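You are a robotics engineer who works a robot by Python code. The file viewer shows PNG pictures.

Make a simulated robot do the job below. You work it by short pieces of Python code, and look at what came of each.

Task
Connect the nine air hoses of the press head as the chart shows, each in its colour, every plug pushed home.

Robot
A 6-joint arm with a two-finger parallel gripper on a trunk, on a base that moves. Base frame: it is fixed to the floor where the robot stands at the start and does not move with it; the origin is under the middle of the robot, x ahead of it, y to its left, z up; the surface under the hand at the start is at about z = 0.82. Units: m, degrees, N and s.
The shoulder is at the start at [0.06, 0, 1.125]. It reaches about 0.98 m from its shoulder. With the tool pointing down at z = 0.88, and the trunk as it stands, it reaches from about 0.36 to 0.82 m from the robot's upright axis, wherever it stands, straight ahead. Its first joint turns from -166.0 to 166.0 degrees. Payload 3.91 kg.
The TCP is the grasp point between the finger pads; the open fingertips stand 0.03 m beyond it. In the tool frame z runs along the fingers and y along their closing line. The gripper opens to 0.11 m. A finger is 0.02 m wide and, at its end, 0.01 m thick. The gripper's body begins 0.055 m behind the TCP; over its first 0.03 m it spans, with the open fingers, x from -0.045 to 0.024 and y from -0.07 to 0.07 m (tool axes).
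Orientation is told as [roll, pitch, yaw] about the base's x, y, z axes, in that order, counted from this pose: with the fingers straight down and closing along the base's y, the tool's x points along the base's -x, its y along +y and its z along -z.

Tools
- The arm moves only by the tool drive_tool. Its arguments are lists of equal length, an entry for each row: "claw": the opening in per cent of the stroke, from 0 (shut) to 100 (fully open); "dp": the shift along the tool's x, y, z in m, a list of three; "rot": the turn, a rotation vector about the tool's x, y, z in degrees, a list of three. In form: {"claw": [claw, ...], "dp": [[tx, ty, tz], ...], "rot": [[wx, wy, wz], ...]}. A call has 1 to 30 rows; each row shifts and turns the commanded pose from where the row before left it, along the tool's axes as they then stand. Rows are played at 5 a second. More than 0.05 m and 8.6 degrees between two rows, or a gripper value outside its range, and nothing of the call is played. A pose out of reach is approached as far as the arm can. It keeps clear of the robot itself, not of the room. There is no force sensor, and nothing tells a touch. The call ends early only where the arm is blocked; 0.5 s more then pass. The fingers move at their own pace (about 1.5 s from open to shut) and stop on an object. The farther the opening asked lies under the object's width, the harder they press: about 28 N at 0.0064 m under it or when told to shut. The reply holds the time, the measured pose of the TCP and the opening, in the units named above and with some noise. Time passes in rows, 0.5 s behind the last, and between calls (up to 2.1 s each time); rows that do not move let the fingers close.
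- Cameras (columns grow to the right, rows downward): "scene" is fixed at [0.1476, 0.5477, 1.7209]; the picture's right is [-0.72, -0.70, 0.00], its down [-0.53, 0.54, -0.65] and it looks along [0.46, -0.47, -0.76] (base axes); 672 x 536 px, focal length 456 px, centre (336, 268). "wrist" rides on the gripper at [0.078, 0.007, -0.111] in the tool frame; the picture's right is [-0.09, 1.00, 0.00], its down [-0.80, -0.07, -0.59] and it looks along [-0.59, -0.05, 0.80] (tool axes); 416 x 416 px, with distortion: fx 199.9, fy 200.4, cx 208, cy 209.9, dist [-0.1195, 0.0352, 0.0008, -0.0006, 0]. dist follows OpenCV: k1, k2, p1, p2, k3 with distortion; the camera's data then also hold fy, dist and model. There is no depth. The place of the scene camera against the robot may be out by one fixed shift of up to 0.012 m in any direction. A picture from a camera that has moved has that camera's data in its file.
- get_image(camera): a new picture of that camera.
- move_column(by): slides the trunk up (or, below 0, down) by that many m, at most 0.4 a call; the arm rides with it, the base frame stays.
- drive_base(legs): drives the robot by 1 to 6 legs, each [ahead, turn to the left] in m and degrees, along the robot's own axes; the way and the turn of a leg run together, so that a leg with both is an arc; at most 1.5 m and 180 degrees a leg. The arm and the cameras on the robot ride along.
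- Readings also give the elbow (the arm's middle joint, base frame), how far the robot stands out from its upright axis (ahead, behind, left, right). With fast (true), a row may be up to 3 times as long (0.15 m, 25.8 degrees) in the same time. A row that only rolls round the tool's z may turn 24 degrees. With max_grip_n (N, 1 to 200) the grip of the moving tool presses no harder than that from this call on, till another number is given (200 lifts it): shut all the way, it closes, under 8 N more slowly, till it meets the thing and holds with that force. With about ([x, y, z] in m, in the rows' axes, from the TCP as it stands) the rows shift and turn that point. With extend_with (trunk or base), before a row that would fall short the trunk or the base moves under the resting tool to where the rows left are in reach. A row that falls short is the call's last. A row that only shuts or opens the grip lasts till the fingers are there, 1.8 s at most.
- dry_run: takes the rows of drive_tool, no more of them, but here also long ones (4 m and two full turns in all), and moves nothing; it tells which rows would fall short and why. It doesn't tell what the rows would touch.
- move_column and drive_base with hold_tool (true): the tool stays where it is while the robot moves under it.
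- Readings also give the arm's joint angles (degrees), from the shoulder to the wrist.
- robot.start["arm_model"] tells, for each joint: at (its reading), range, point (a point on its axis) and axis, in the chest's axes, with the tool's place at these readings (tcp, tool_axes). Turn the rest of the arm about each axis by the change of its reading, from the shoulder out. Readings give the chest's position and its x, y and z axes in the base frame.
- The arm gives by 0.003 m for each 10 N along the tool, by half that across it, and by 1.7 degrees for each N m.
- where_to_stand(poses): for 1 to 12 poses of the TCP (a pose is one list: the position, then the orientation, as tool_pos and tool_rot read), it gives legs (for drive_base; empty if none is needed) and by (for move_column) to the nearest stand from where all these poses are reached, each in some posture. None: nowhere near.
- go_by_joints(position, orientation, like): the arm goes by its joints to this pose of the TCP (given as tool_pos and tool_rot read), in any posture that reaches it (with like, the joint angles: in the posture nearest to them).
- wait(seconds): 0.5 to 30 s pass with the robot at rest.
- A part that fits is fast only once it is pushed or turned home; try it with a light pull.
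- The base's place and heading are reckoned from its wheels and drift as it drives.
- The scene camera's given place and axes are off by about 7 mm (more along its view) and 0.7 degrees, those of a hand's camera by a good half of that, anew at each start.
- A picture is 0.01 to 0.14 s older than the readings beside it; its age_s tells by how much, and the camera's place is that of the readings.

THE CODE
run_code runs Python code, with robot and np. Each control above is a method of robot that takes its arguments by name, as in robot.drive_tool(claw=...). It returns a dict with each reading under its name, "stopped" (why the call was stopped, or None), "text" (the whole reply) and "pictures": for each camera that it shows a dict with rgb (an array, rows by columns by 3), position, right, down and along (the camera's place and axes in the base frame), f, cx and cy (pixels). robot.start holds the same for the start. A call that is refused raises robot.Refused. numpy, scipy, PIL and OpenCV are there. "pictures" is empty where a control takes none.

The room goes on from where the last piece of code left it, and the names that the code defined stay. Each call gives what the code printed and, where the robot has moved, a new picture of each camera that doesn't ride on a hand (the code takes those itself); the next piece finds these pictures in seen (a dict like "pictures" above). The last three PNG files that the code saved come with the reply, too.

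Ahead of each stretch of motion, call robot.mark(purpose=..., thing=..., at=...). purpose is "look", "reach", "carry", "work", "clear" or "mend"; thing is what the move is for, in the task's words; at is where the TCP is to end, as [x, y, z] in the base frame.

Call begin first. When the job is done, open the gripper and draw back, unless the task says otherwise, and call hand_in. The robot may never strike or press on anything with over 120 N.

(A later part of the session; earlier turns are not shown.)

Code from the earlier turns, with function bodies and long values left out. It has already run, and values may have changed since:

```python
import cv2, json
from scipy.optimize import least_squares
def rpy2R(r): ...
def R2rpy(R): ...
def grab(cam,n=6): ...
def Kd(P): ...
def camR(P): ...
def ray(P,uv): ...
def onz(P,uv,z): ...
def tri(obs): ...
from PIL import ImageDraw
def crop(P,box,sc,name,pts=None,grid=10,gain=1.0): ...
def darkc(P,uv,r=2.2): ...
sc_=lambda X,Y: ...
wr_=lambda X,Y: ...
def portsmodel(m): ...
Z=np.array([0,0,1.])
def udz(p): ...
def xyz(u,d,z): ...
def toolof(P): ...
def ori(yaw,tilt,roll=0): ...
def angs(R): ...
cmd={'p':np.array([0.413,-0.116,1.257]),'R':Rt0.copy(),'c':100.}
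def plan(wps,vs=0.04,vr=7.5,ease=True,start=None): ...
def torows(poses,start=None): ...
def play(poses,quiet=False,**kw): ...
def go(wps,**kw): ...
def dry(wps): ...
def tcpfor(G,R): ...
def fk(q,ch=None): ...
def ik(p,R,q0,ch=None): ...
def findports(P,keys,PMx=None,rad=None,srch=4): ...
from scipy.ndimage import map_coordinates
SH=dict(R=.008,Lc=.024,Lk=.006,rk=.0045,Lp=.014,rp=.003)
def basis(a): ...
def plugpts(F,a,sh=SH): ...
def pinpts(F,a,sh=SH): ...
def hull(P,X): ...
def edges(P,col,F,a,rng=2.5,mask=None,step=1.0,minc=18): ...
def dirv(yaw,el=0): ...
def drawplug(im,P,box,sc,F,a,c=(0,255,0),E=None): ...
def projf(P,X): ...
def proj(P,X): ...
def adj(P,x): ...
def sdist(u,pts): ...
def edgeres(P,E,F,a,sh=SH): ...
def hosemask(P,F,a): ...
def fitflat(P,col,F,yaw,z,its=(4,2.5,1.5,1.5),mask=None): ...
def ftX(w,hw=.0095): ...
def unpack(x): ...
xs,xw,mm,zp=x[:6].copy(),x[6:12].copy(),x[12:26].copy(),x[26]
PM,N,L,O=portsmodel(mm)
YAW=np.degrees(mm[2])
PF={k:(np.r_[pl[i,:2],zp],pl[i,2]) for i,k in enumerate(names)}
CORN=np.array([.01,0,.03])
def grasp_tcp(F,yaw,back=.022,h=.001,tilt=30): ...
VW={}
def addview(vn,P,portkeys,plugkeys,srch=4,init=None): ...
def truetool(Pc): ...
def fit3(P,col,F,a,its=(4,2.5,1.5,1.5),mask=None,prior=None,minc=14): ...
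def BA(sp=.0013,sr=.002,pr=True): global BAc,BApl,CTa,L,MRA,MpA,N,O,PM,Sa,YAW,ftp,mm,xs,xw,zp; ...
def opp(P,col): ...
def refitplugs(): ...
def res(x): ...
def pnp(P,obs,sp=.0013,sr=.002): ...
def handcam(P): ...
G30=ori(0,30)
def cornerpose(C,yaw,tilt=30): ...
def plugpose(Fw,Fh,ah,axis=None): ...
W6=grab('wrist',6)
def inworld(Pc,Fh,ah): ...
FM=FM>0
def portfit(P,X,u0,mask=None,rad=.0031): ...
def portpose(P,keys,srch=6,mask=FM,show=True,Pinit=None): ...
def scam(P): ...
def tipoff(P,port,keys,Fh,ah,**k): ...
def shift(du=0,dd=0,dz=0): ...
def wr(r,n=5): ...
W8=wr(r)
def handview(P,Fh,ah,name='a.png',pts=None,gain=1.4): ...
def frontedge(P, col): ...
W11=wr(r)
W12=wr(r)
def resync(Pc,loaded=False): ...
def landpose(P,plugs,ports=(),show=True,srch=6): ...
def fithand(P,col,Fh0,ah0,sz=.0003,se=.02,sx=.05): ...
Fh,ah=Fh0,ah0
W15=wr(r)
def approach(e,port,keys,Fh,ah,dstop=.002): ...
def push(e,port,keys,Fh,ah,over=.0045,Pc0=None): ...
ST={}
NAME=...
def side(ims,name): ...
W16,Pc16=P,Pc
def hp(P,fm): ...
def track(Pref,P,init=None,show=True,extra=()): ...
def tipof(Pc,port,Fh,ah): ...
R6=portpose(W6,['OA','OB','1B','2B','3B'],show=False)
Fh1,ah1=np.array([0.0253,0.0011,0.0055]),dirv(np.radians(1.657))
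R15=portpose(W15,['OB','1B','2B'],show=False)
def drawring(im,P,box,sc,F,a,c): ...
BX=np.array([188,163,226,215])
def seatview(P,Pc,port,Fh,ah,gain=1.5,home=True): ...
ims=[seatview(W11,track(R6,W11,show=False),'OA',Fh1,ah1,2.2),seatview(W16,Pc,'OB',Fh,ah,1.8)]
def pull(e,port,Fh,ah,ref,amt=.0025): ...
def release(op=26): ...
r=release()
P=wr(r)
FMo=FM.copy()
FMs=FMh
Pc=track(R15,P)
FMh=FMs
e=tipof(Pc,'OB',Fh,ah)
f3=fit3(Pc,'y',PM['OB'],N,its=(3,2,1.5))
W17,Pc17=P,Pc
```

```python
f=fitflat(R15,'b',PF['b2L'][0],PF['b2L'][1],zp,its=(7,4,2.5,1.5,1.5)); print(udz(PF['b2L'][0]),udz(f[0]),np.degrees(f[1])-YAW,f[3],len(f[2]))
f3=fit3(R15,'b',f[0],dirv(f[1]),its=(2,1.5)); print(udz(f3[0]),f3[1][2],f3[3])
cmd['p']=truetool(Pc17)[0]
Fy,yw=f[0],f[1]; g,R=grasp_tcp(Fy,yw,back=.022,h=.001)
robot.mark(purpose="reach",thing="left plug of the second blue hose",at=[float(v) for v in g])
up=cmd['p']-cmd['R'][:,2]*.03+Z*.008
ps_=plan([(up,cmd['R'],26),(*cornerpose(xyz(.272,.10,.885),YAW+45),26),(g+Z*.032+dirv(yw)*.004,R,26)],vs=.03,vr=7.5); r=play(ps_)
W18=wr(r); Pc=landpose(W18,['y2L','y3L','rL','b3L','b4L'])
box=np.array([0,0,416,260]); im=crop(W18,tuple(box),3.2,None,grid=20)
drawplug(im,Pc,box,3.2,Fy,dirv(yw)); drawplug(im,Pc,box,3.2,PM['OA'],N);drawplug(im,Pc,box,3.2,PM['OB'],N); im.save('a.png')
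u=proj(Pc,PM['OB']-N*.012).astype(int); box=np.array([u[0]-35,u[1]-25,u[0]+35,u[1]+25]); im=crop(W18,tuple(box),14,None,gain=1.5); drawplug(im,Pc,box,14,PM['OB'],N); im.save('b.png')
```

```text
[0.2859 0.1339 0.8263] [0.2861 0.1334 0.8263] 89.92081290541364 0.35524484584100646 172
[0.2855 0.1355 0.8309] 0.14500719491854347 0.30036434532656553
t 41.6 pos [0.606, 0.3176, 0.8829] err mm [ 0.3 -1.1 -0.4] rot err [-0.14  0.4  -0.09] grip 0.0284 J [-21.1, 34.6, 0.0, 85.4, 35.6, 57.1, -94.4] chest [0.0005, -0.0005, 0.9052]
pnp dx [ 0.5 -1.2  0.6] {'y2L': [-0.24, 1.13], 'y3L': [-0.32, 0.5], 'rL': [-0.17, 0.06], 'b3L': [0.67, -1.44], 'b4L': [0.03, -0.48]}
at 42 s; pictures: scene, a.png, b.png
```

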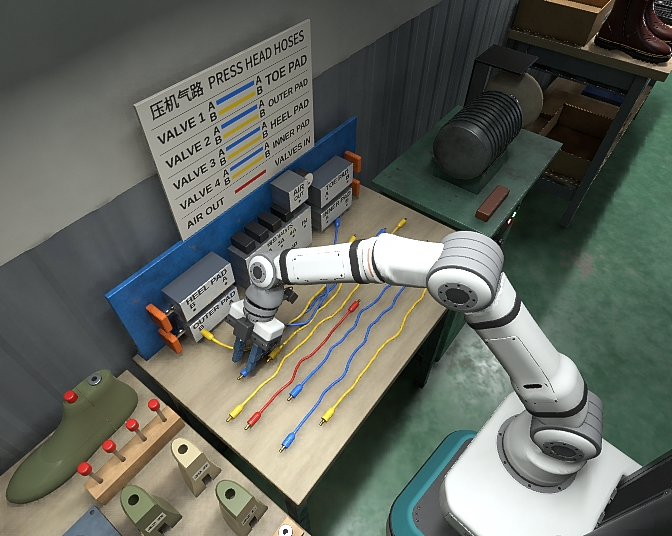

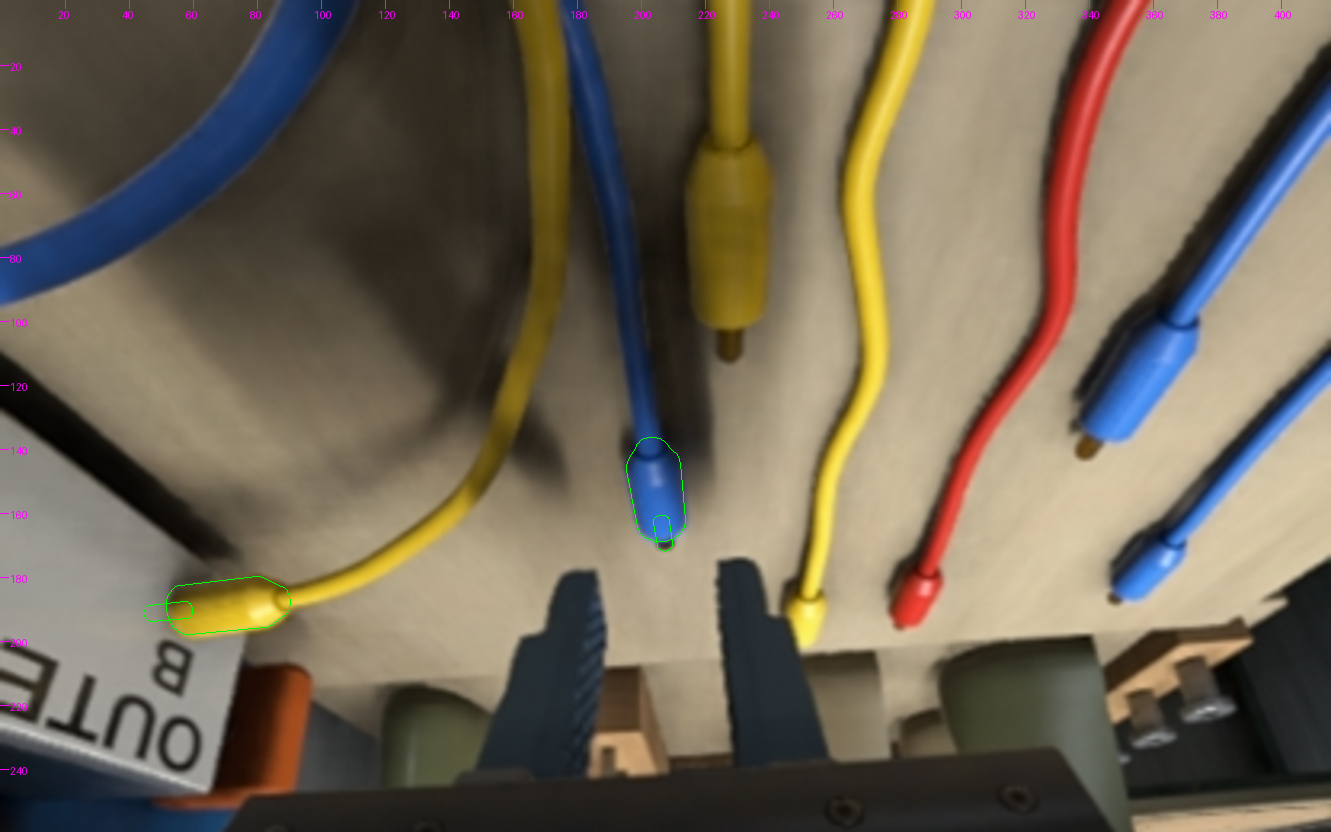

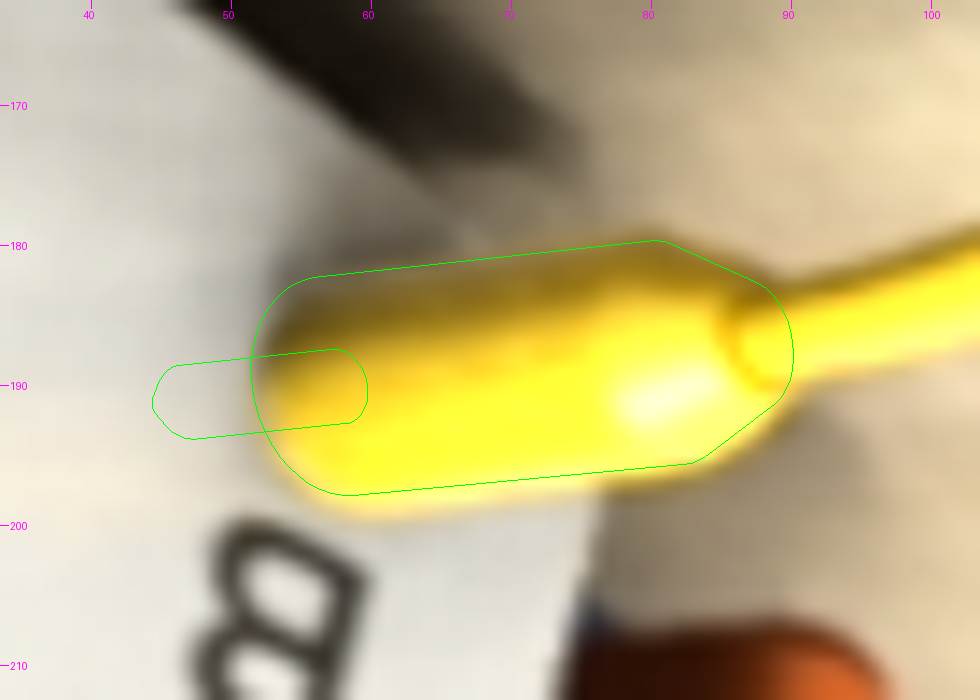

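```python
zq=zp-.0007
def descend(Pc,col,F,yw,z=None,back=.0215,h=.001,op=26,refit=True):
    z=zq if z is None else z
    if refit:
        f=fitflat(Pc,col,F,yw,z,its=(4,2.5,1.5,1.5)); print('plug',udz(f[0]),round(np.degrees(f[1])-YAW,1),round(f[3],2),len(f[2])); F,yw=f[0],f[1]
    pt,Rt=truetool(Pc); cmd['p']=pt; g,R=grasp_tcp(F,yw,back=back,h=h); dz=pt[2]-g[2]
    r=play([(g+Z*dz*.5,R,op),(g+Z*dz*.15,R,op),(g,R,op-2),(g,R,0)]); return F,yw,r
def handfrom(Pc,F,a):
    pt,Rt=truetool(Pc); Cn=pt+Rt@CORN; Rg=Rt@G30.T; Fh=Rg.T@(F-Cn); ah=Rg.T@a; print('true-cmd',((pt-cmd['p'])*1e3).round(1),'in hand',(Fh*1e3).round(1),np.degrees(ah[1:]).round(1))
    Fh[1]=.0003; ah=np.array([1,0,ah[2]]); return Fh,ah/np.linalg.norm(ah)
Fy,yw,r=descend(Pc,'b',Fy,yw)
W19=wr(r); Pc=landpose(W19,['y2L','y3L','rL','b3L','b4L']); Fh,ah=handfrom(Pc,Fy,dirv(yw))
seatview(W19,None,None,Fh,ah,1.5,home=False).save('a.png')
```

```text
plug [0.287  0.1334 0.8256] 90.2 0.27 72
t 43.1 pos [0.6066, 0.318, 0.8521] err mm [0.5 1.9 1.5] rot err [0.39 0.3  0.09] grip 0.0131 J [-21.0, 36.9, 0.0, 86.7, 37.1, 54.6, -97.5] chest [0.0005, -0.0006, 0.9052]
pnp dx [0.3 0.4 1.1] {'y2L': [-0.42, 1.22], 'y3L': [0.08, -1.25], 'rL': [-0.4, 0.51], 'b3L': [0.79, -1.1], 'b4L': [0.1, -0.03]}
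true-cmd [0.7 1.5 0.8] in hand [20.   0.6  5.1] [-0.4 -0.2]
at 43 s; pictures: scene, a.png
```

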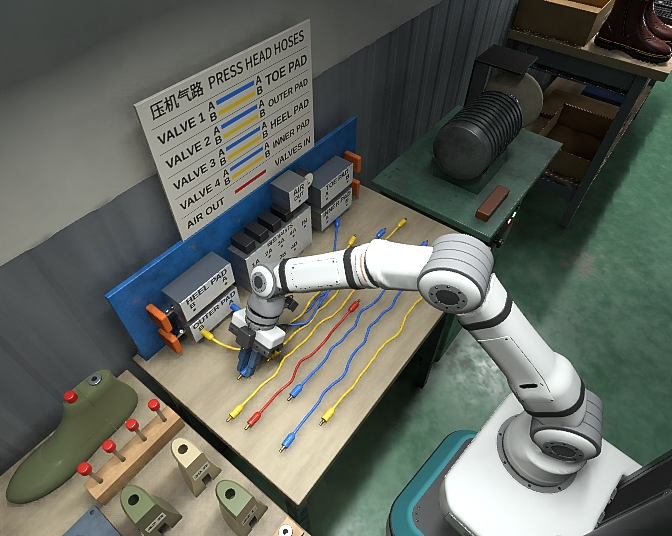

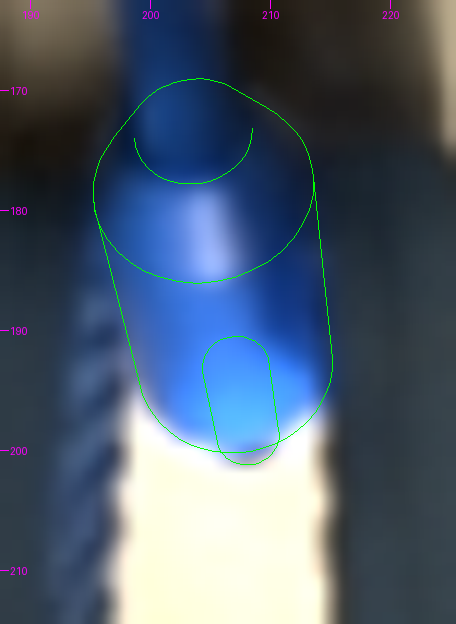

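```python
def carry(port,Fh,ah,via,vs=.028,vr=7.5,dpre=.012,thing=None):
    pe,Re=plugpose(PM[port]-N*(.013+dpre),Fh,ah)
    robot.mark(purpose="carry",thing=(thing or "hose plug")+" to "+NAME[port],at=[float(v) for v in plugpose(PM[port],Fh,ah)[0]])
    ps_=plan([(*cornerpose(xyz(*v[:3]),YAW+v[3]),0) for v in via]+[(pe,Re,0)],vs=vs,vr=vr)
    r=play(ps_+[ps_[-1]]); P=wr(r); return P
def overview(P,Pc,name='a.png',keys=None):
    crop(P,(0,0,416,260),3.2,name,grid=20,pts=proj(Pc,np.array([PM[k] for k in (keys or Pc['ob'])])))
filled=['OA','OB']
def free(): return [k for k in PM if k not in filled]
cmd['p']=truetool(Pc)[0]
P=carry('HA',Fh,ah,[(.257,.13,.868,82),(.21,.11,.925,40)],thing="blue hose plug")
e,Pc=tipoff(P,'HA',free(),Fh,ah); Ref=Pc; VW['W20']=dict(P=P,ports=Pc['ob'],plugs={},sig=.12)
overview(P,Pc); seatview(P,Pc,'HA',Fh,ah,1.5,home=False).save('b.png')
```

```text
t 46.6 pos [0.6957, 0.2468, 0.9613] err mm [-0.8 -0.  -0.5] rot err [-0.16  0.06  0.  ] grip 0.0131 J [-23.8, 28.5, 0.0, 83.2, -13.4, 39.9, 25.5] chest [0.0004, -0.0006, 0.9052]
pnp dx [-0.2  0.  -1.6] {'1A': [-0.05, 0.06], '1B': [0.05, -0.02], '2A': [-0.03, 0.05], '2B': [0.03, -0.01], '3A': [-0.02, 0.09], '3B': [0.01, -0.03], '4A': [-0.03, -0.03], '4B': [0.06, -0.08], 'HA': [0.0, 0.01], 'HB': [-0.02, -0.05]}
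tip-port u,d,z mm [ 0.33 14.45 -1.4 ] axis [-0.1  0. ]
at 47 s; pictures: scene, a.png, b.png
```

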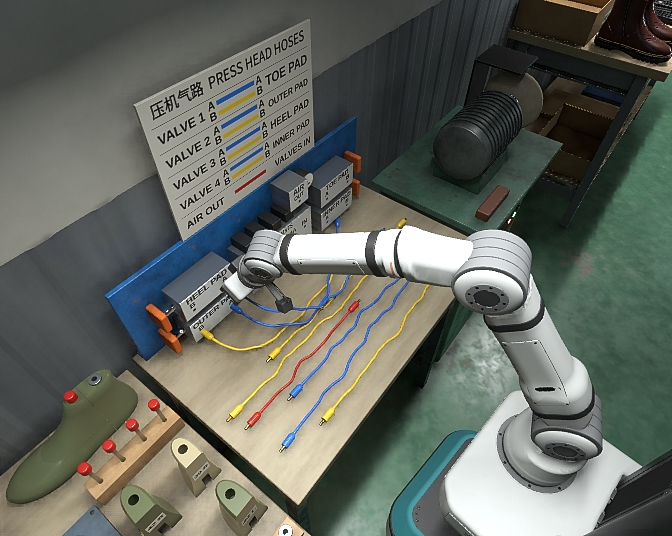

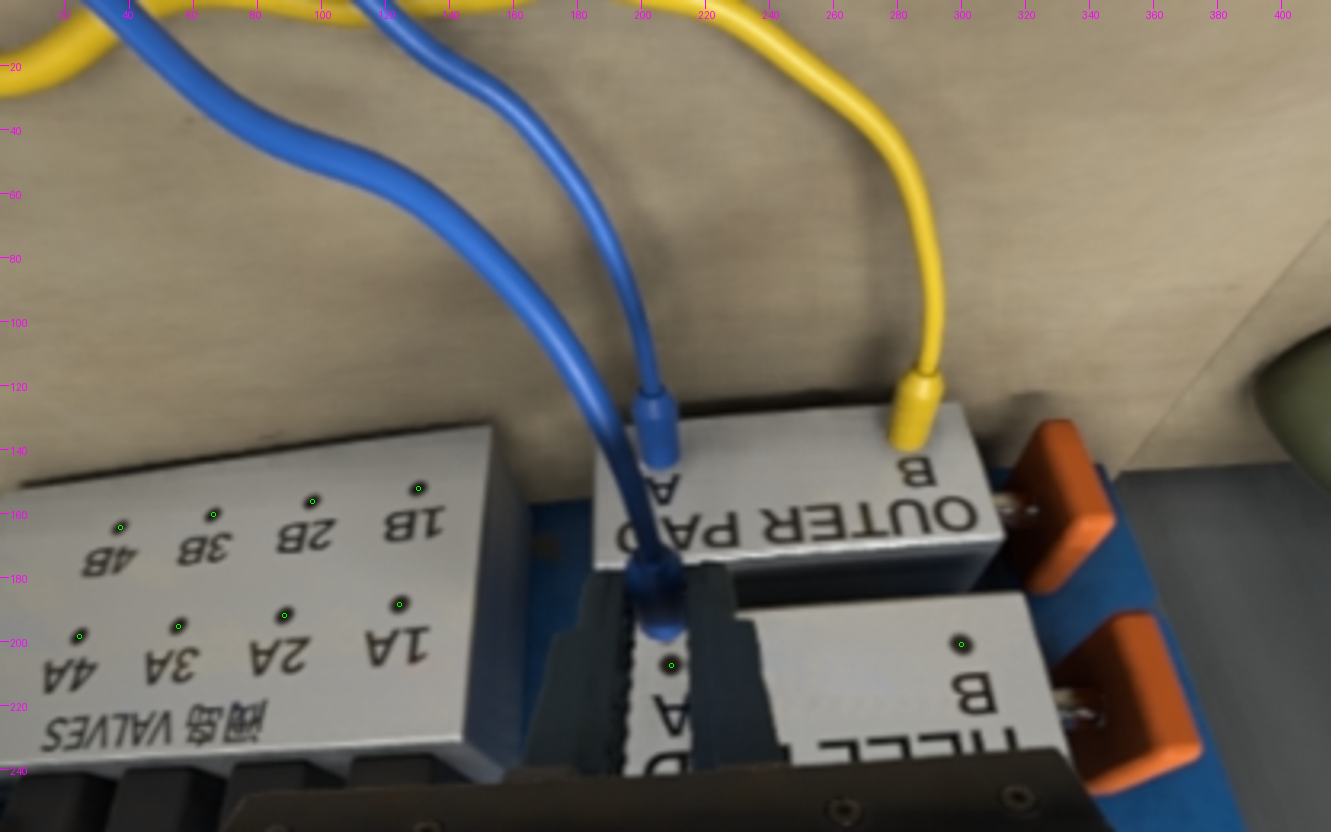

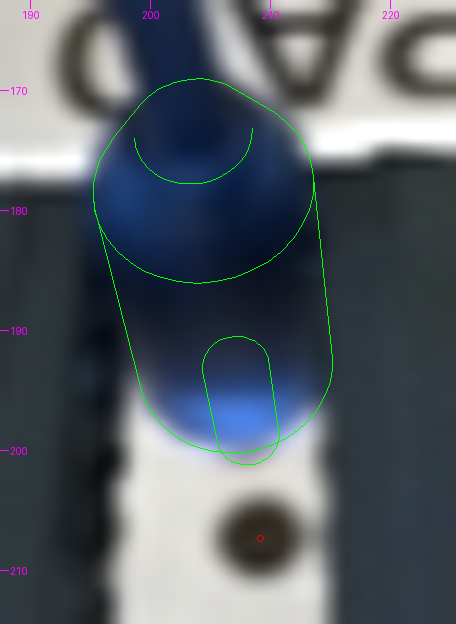

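```python
def seat(e,port,Fh,ah,Ref,over=.0045,gain=1.6,tol=.0016):
    ims=[]
    for it,dstop in enumerate((.0025,.0015)):
        a=shift(-e[0],-(e[1]-dstop)*.6,-e[2]); b=shift(-e[0],-(e[1]-dstop),-e[2])
        r=play(([(a,cmd['R'],0)] if it==0 else [])+[(b,cmd['R'],0),(b,cmd['R'],0)],quiet=True); P=wr(r); Pc=track(Ref,P,show=False); e=tipof(Pc,port,Fh,ah)
        if np.hypot(e[0],e[2])<tol: break
    ims.append(seatview(P,Pc,port,Fh,ah,gain,home=False))
    if np.hypot(e[0],e[2])>tol: side(ims,'a.png'); print('not lined up'); return e,Pc,P
    robot.mark(purpose="work",thing="push the plug home in "+NAME[port],at=[float(v) for v in shift(0,-(e[1]+.013),0)])
    ST['off']=truetool(Pc)[0]-cmd['p']; ST['p0']=cmd['p'].copy(); ST['e0']=e.copy(); T=e[1]+.013+over
    r=play([(shift(-e[0],-dd,-e[2]),cmd['R'],0) for dd in (max(e[1]-.001,0),e[1]+.003,e[1]+.008,e[1]+.013,T)],quiet=True)
    P=wr(r); Pc=track(Ref,P,show=False); e2=tipof(Pc,port,Fh,ah); print('pushed: commanded d',round((e[1]-T)*1e3,1),'measured',round(e2[1]*1e3,1),'grip',r['grip_width'],'chest',r['chest position'])
    ims.append(seatview(P,Pc,port,Fh,ah,gain)); ST['Ppush']=P
    if -.0155<e2[1]<-.0105:
        e2,Pc,P=pull(e2,port,Fh,ah,Ref); ims.append(seatview(P,Pc,port,Fh,ah,gain))
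    side(ims,'a.png'); return e2,Pc,P
e,Pc,P=seat(e,'HA',Fh,ah,Ref)
```

```text
tip-port u,d,z mm [ 0.38  1.79 -0.99] axis [-0.  0.]
tip-port u,d,z mm [  0.23 -11.43   0.96] axis [ 0.1 -0.9]
pushed: commanded d -17.5 measured -11.4 grip 0.0131 chest [-0.0011, -0.0012, 0.9063]
track dx [-0.4 -0.2 -0.7] rms 0.019 {'1A': 1720, '1B': 1720, '2A': 1720, '2B': 1720, '3A': 1720, '3B': 1720, '4A': 490, '4B': 1555, 'OA': 504, 'OB': 886, 'HA': 190, 'HB': 1720}
tip-port u,d,z mm [  0.23 -11.91   1.04] axis [0.1 0.3]
pulled: commanded d -8.9 measured -11.9 grip 0.0131 chest [0.0012, 0.0009, 0.906]
at 50 s; pictures: scene, a.png
```

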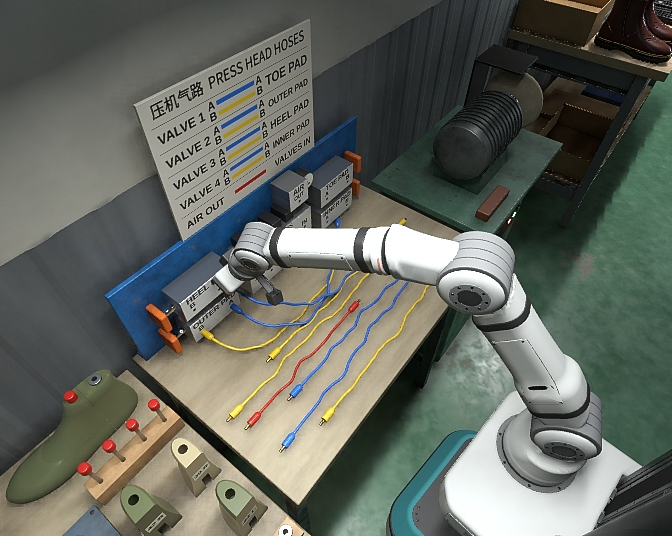

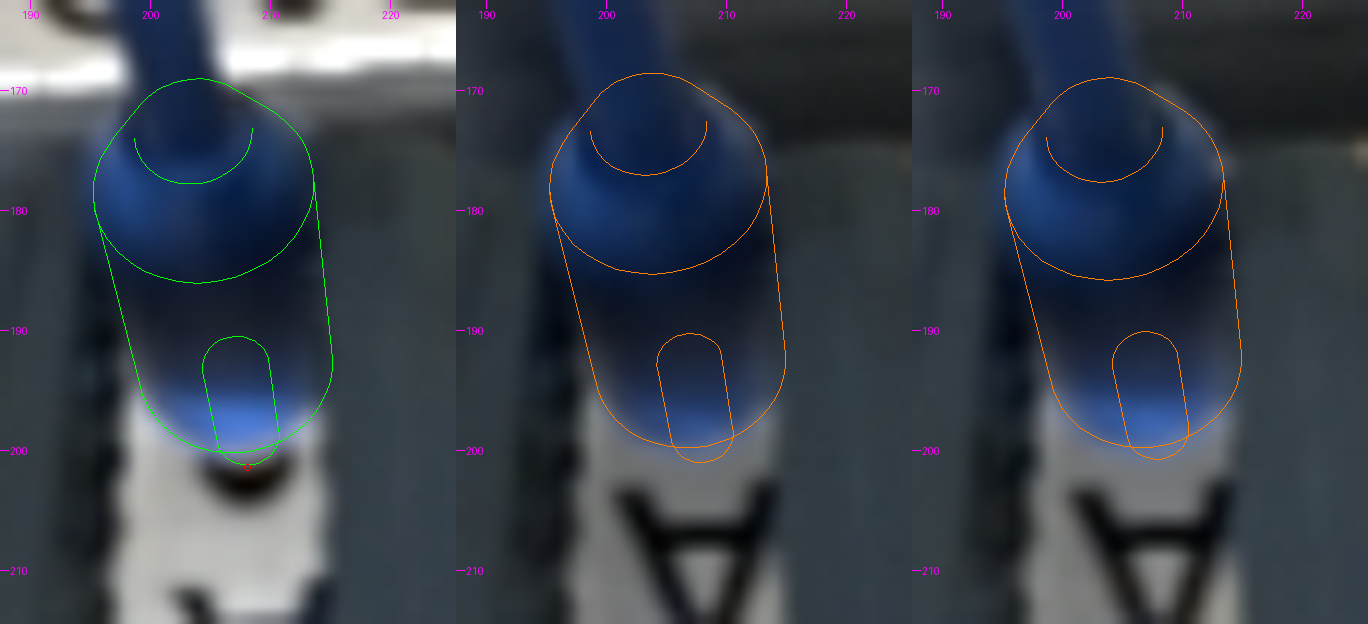

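```python
filled.append('HA')
def leave(port,thing):
    robot.mark(purpose="clear",thing=thing+" in "+NAME[port],at=[float(v) for v in shift(0,.015,.035)])
    r=release(); cmd['p']=cmd['p']+ST['off']; return cmd['p']-cmd['R'][:,2]*.028+Z*.006
up=leave('HA','blue plug')
Fy,yw=PF['y3L']; Fy=np.r_[Fy[:2],zq]; g,R=grasp_tcp(Fy,yw,back=.0215,h=.001)
robot.mark(purpose="reach",thing="left plug of the third yellow hose",at=[float(v) for v in g])
ps_=plan([(up,cmd['R'],26),(*cornerpose(xyz(.27,.135,.955),YAW+40),26),(*cornerpose(xyz(.335,.178,.895),YAW+82),26),(g+Z*.03+dirv(yw)*.002,R,26)],vs=.035,vr=7.5); r=play(ps_)
W21=wr(r); Pc=landpose(W21,['y3L','rL','b4L'])
box=np.array([0,0,416,260]); im=crop(W21,tuple(box),3.2,None,grid=20)
drawplug(im,Pc,box,3.2,Fy,dirv(yw)); im.save('a.png')
S1=scam(grab('scene',5)); crop(S1,(220,190,440,350),6,'b.png')
```

```text
t 54.1 pos [0.5514, 0.3896, 0.8847] err mm [ 2.9 -0.5  4.1] rot err [-0.21  0.1   0.  ] grip 0.0286 J [-29.8, 32.2, 0.0, 89.7, 36.2, 51.4, -88.2] chest [0.0003, -0.0003, 0.9057]
pnp dx [ 1.3 -1.6 -1.7] {'y3L': [0.28, 0.78], 'rL': [-0.27, 0.2], 'b4L': [-0.05, -1.07]}
at 54 s; pictures: scene, a.png, b.png
```

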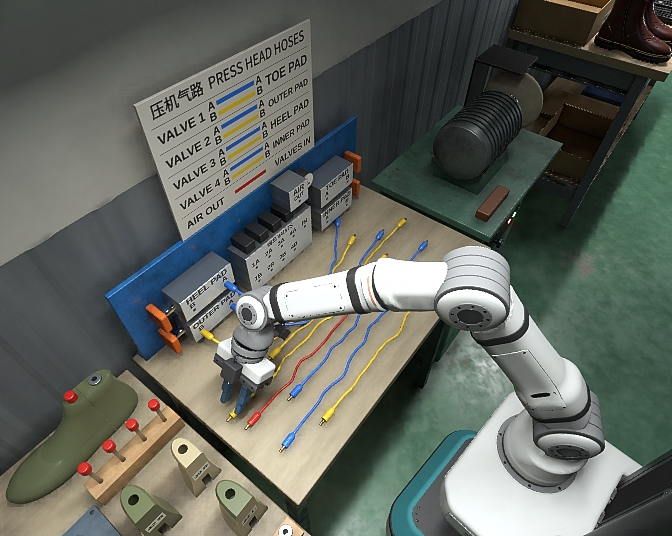

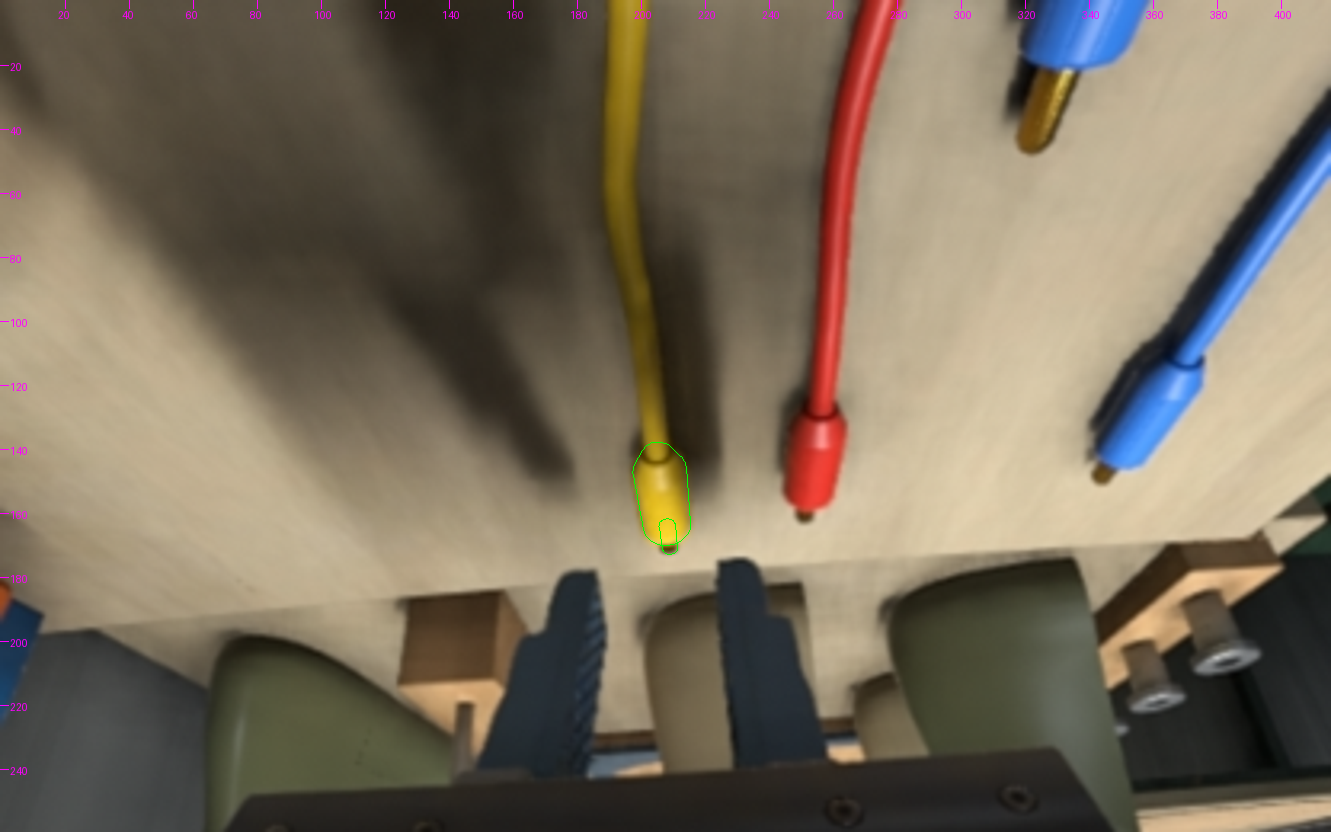

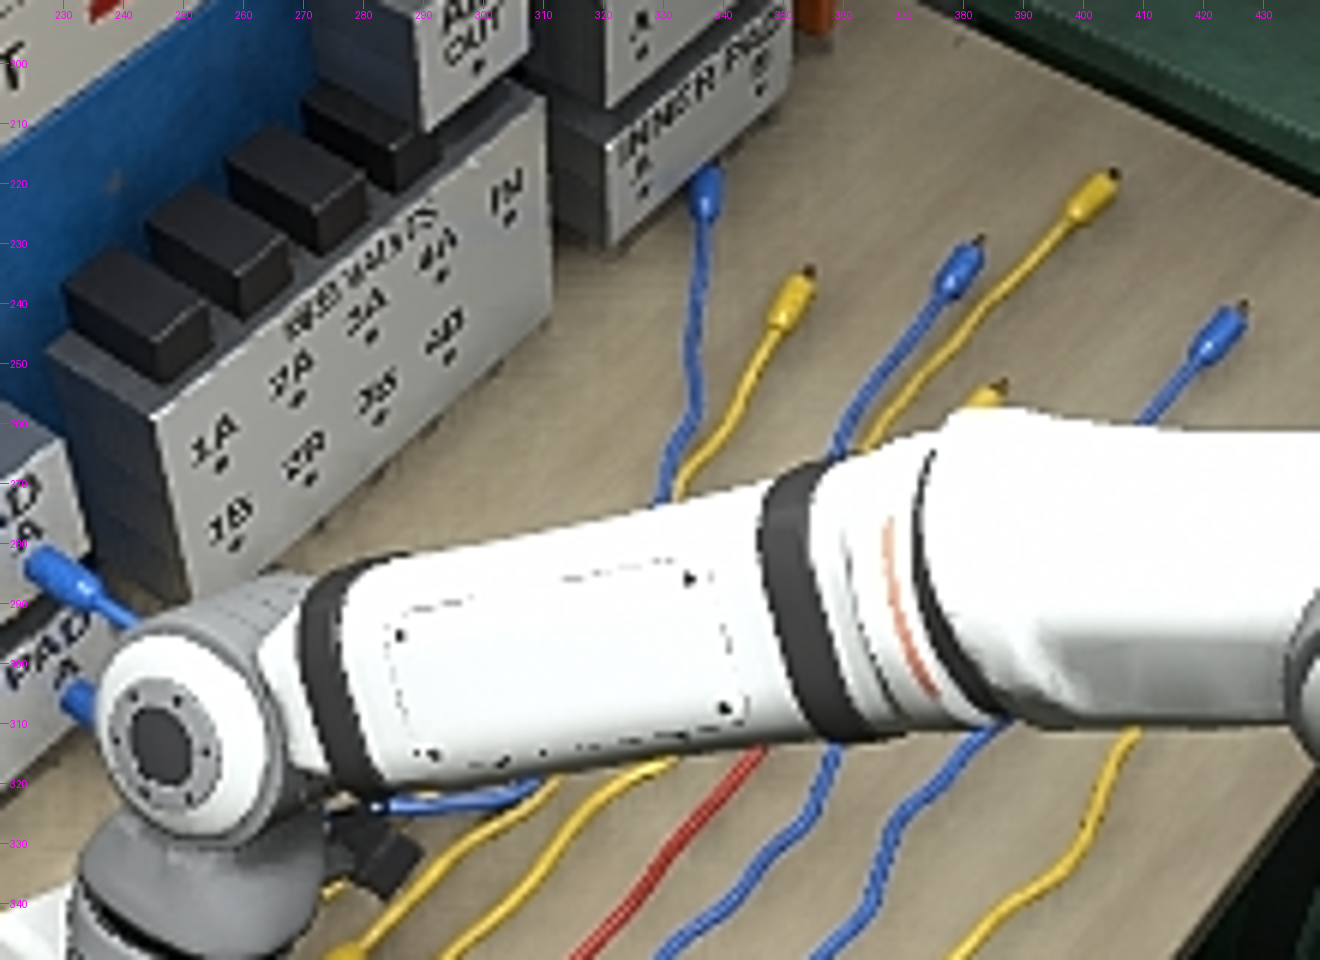

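```python
zq=zp-.0015
Fy,yw,r=descend(Pc,'y',Fy,yw,h=-.0003,back=.0215)
W22=wr(r); Pc=landpose(W22,['rL','b4L']); Fh,ah=handfrom(Pc,Fy,dirv(yw))
def ringrow(P):
    g=P['rgb'].mean(2)[168:186,201:206].mean(1); return g.round(0)
seatview(W22,None,None,Fh,ah,1.3,home=False).save('a.png')
```

```text
plug [0.3659 0.1818 0.8248] 90.0 0.56 69
t 55.6 pos [0.5488, 0.3889, 0.8502] err mm [-0.1 -0.1  1.7] rot err [-0.23  0.4  -0.09] grip 0.0133 J [-29.8, 34.1, 0.0, 92.1, 38.8, 47.8, -91.8] chest [0.0002, -0.0004, 0.9057]
pnp dx [ 0.3 -1.2  0.3] {'rL': [-0.1, 0.5], 'b4L': [0.1, -0.51]}
true-cmd [ 0.5 -1.5  1.6] in hand [22.8  0.4  5.5] [ 0.1 -0.4]
at 56 s; pictures: scene, a.png
```

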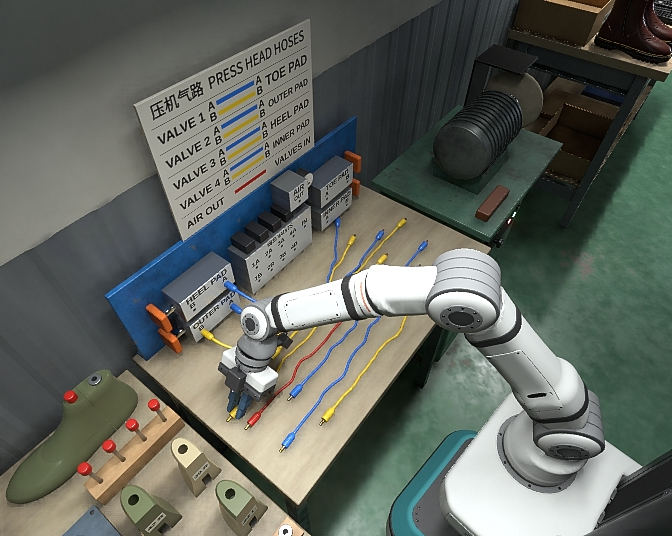

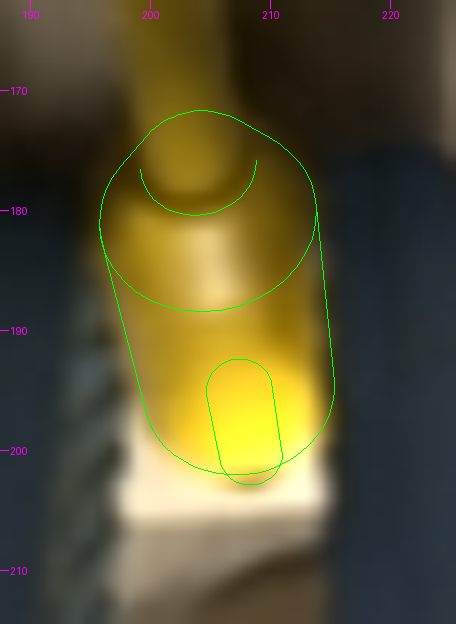

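```python
cmd['p']=truetool(Pc)[0]-Z*.001
P=carry('HB',Fh,ah,[(.337,.176,.868,82),(.295,.125,.925,40)],thing="yellow hose plug")
e,Pc=tipoff(P,'HB',free(),Fh,ah); Ref=Pc
overview(P,Pc); seatview(P,Pc,'HB',Fh,ah,1.5,home=False).save('b.png')
```

```text
t 59.0 pos [0.6823, 0.3385, 0.9606] err mm [-1.   2.5 -0.7] rot err [-0.06  0.02  0.35] grip 0.0133 J [-32.1, 33.0, 0.0, 75.7, -17.8, 44.6, 35.5] chest [0.0004, -0.0002, 0.9057]
pnp dx [-0.  -0.3 -1.6] {'1A': [-0.01, -0.02], '2A': [-0.01, 0.02], '2B': [0.02, 0.02], 'HB': [-0.0, -0.02]}
tip-port u,d,z mm [ 2.7  14.77 -1.25] axis [-0.   0.1]
at 59 s; pictures: scene, a.png, b.png
```

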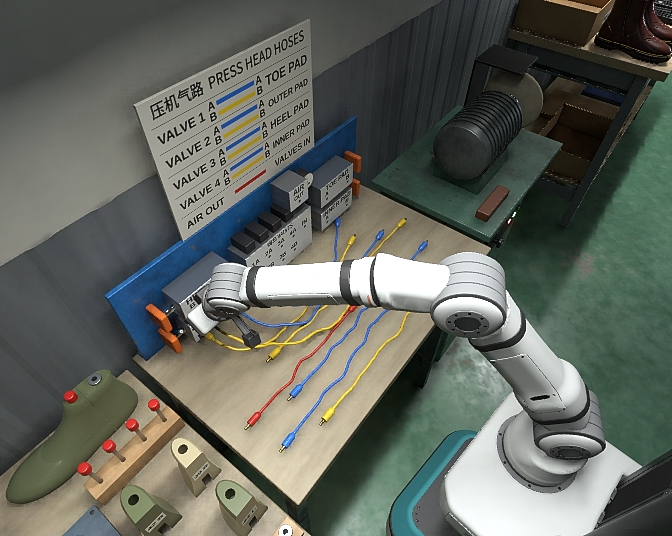

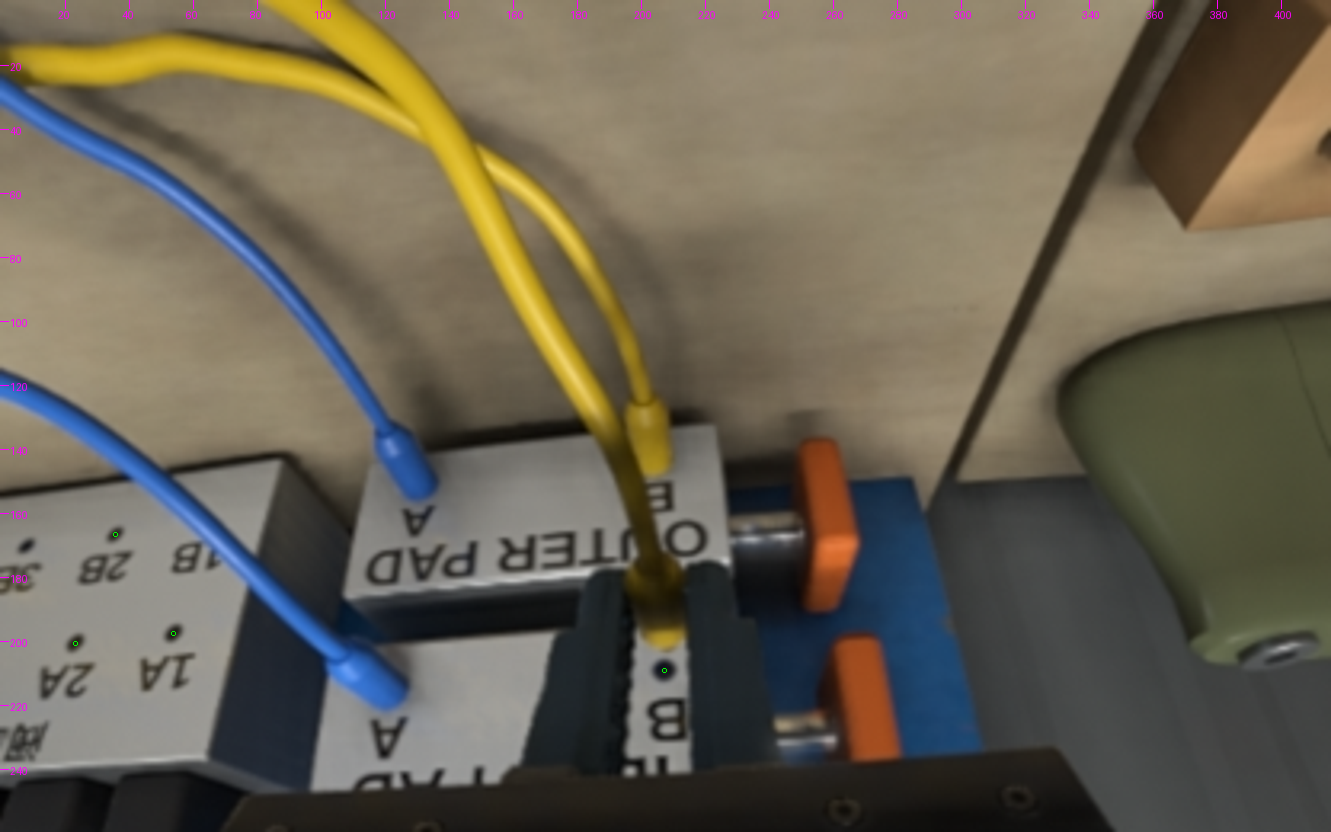

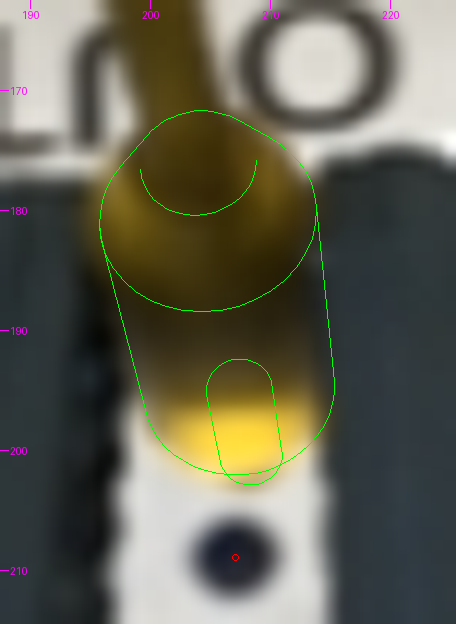

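```python
e,Pc,P=seat(e,'HB',Fh,ah,Ref)
```

```text
tip-port u,d,z mm [-0.68  3.21 -0.34] axis [-0. -0.]
tip-port u,d,z mm [  0.27 -13.86  -0.2 ] axis [-0.2 -0.5]
pushed: commanded d -17.5 measured -13.9 grip 0.0133 chest [0.0001, 0.0, 0.9057]
track dx [-0.4  0.2 -1.2] rms 0.02 {'1A': 1720, '1B': 496, '2A': 426, '2B': 1502, 'OA': 882, 'OB': 384, 'HA': 956, 'HB': 218}
tip-port u,d,z mm [  0.24 -14.15  -0.09] axis [-0.   0.3]
pulled: commanded d -11.4 measured -14.2 grip 0.0133 chest [0.0005, 0.0013, 0.9058]
at 62 s; pictures: scene, a.png
```

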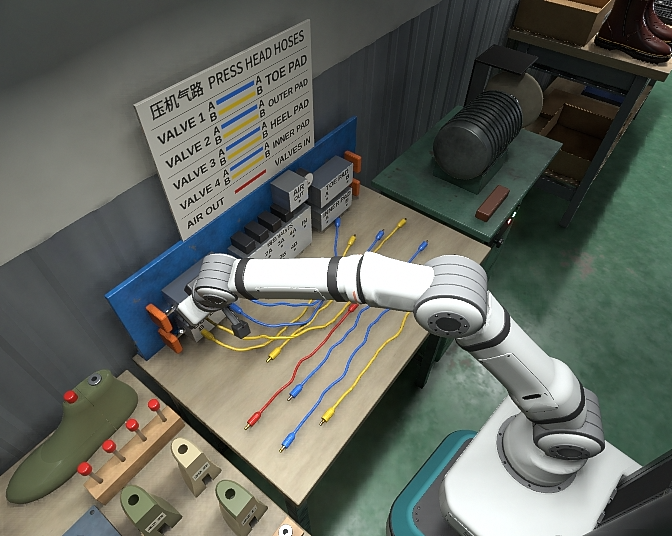

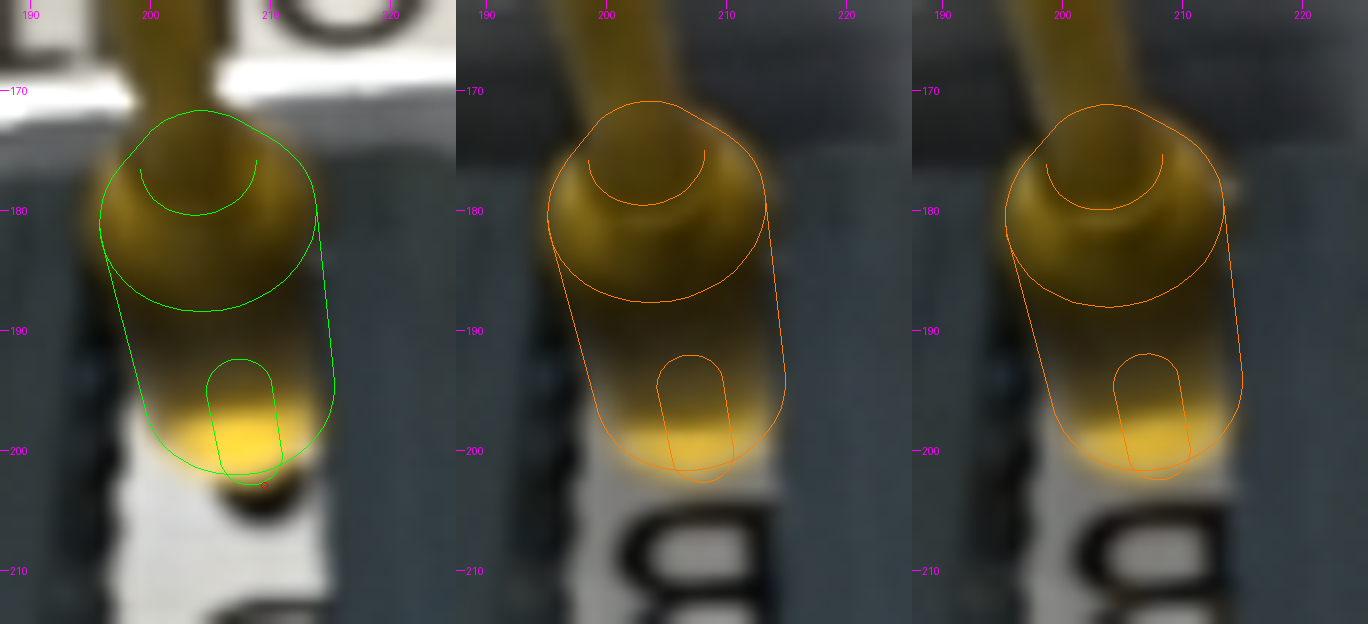

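```python
filled.append('HB'); zq=zp-.0011
up=leave('HB','yellow plug')
robot.mark(purpose="reach",thing="loose right ends of the hoses",at=[float(v) for v in cornerpose(xyz(-.15,.07,.83),YAW-70)[0]])
ps_=plan([(up,cmd['R'],26),(*cornerpose(xyz(.18,.11,1.0),YAW-8),26),(*cornerpose(xyz(-.03,.10,1.0),YAW-32,20),26)],vs=.04,vr=7.5); r=play(ps_)
W23=wr(r); Pc=portpose(W23,free()); overview(W23,Pc)
S1=scam(grab('scene',5)); crop(S1,(180,190,440,400),5,'b.png')
```

```text
t 65.6 pos [0.6708, 0.0338, 1.0316] err mm [-0.7  0.8 -0. ] rot err [-0.16 -0.3   0.28] grip 0.0284 J [-6.4, 21.6, 0.0, 80.4, -11.4, 61.6, 35.9] chest [0.0009, -0.0002, 0.9055]
skip 4B [ 1.07  0.06 88.36]
skip IA [ 4.67  0.11 61.35]
skip IB [ 1.15  0.17 46.83]
skip TB [  0.71   0.01 103.81]
skip AIR [ 0.78  0.82 38.04]
pnp dx [ 0.2  0.2 -0.4] {'1A': [-0.04, 0.01], '1B': [0.01, -0.04], '2A': [-0.01, -0.0], '2B': [0.02, -0.01], '3A': [-0.02, 0.02], '3B': [0.02, -0.05], '4A': [-0.04, 0.05], 'IN': [0.08, 0.01]}
at 66 s; pictures: scene, a.png, b.png
```

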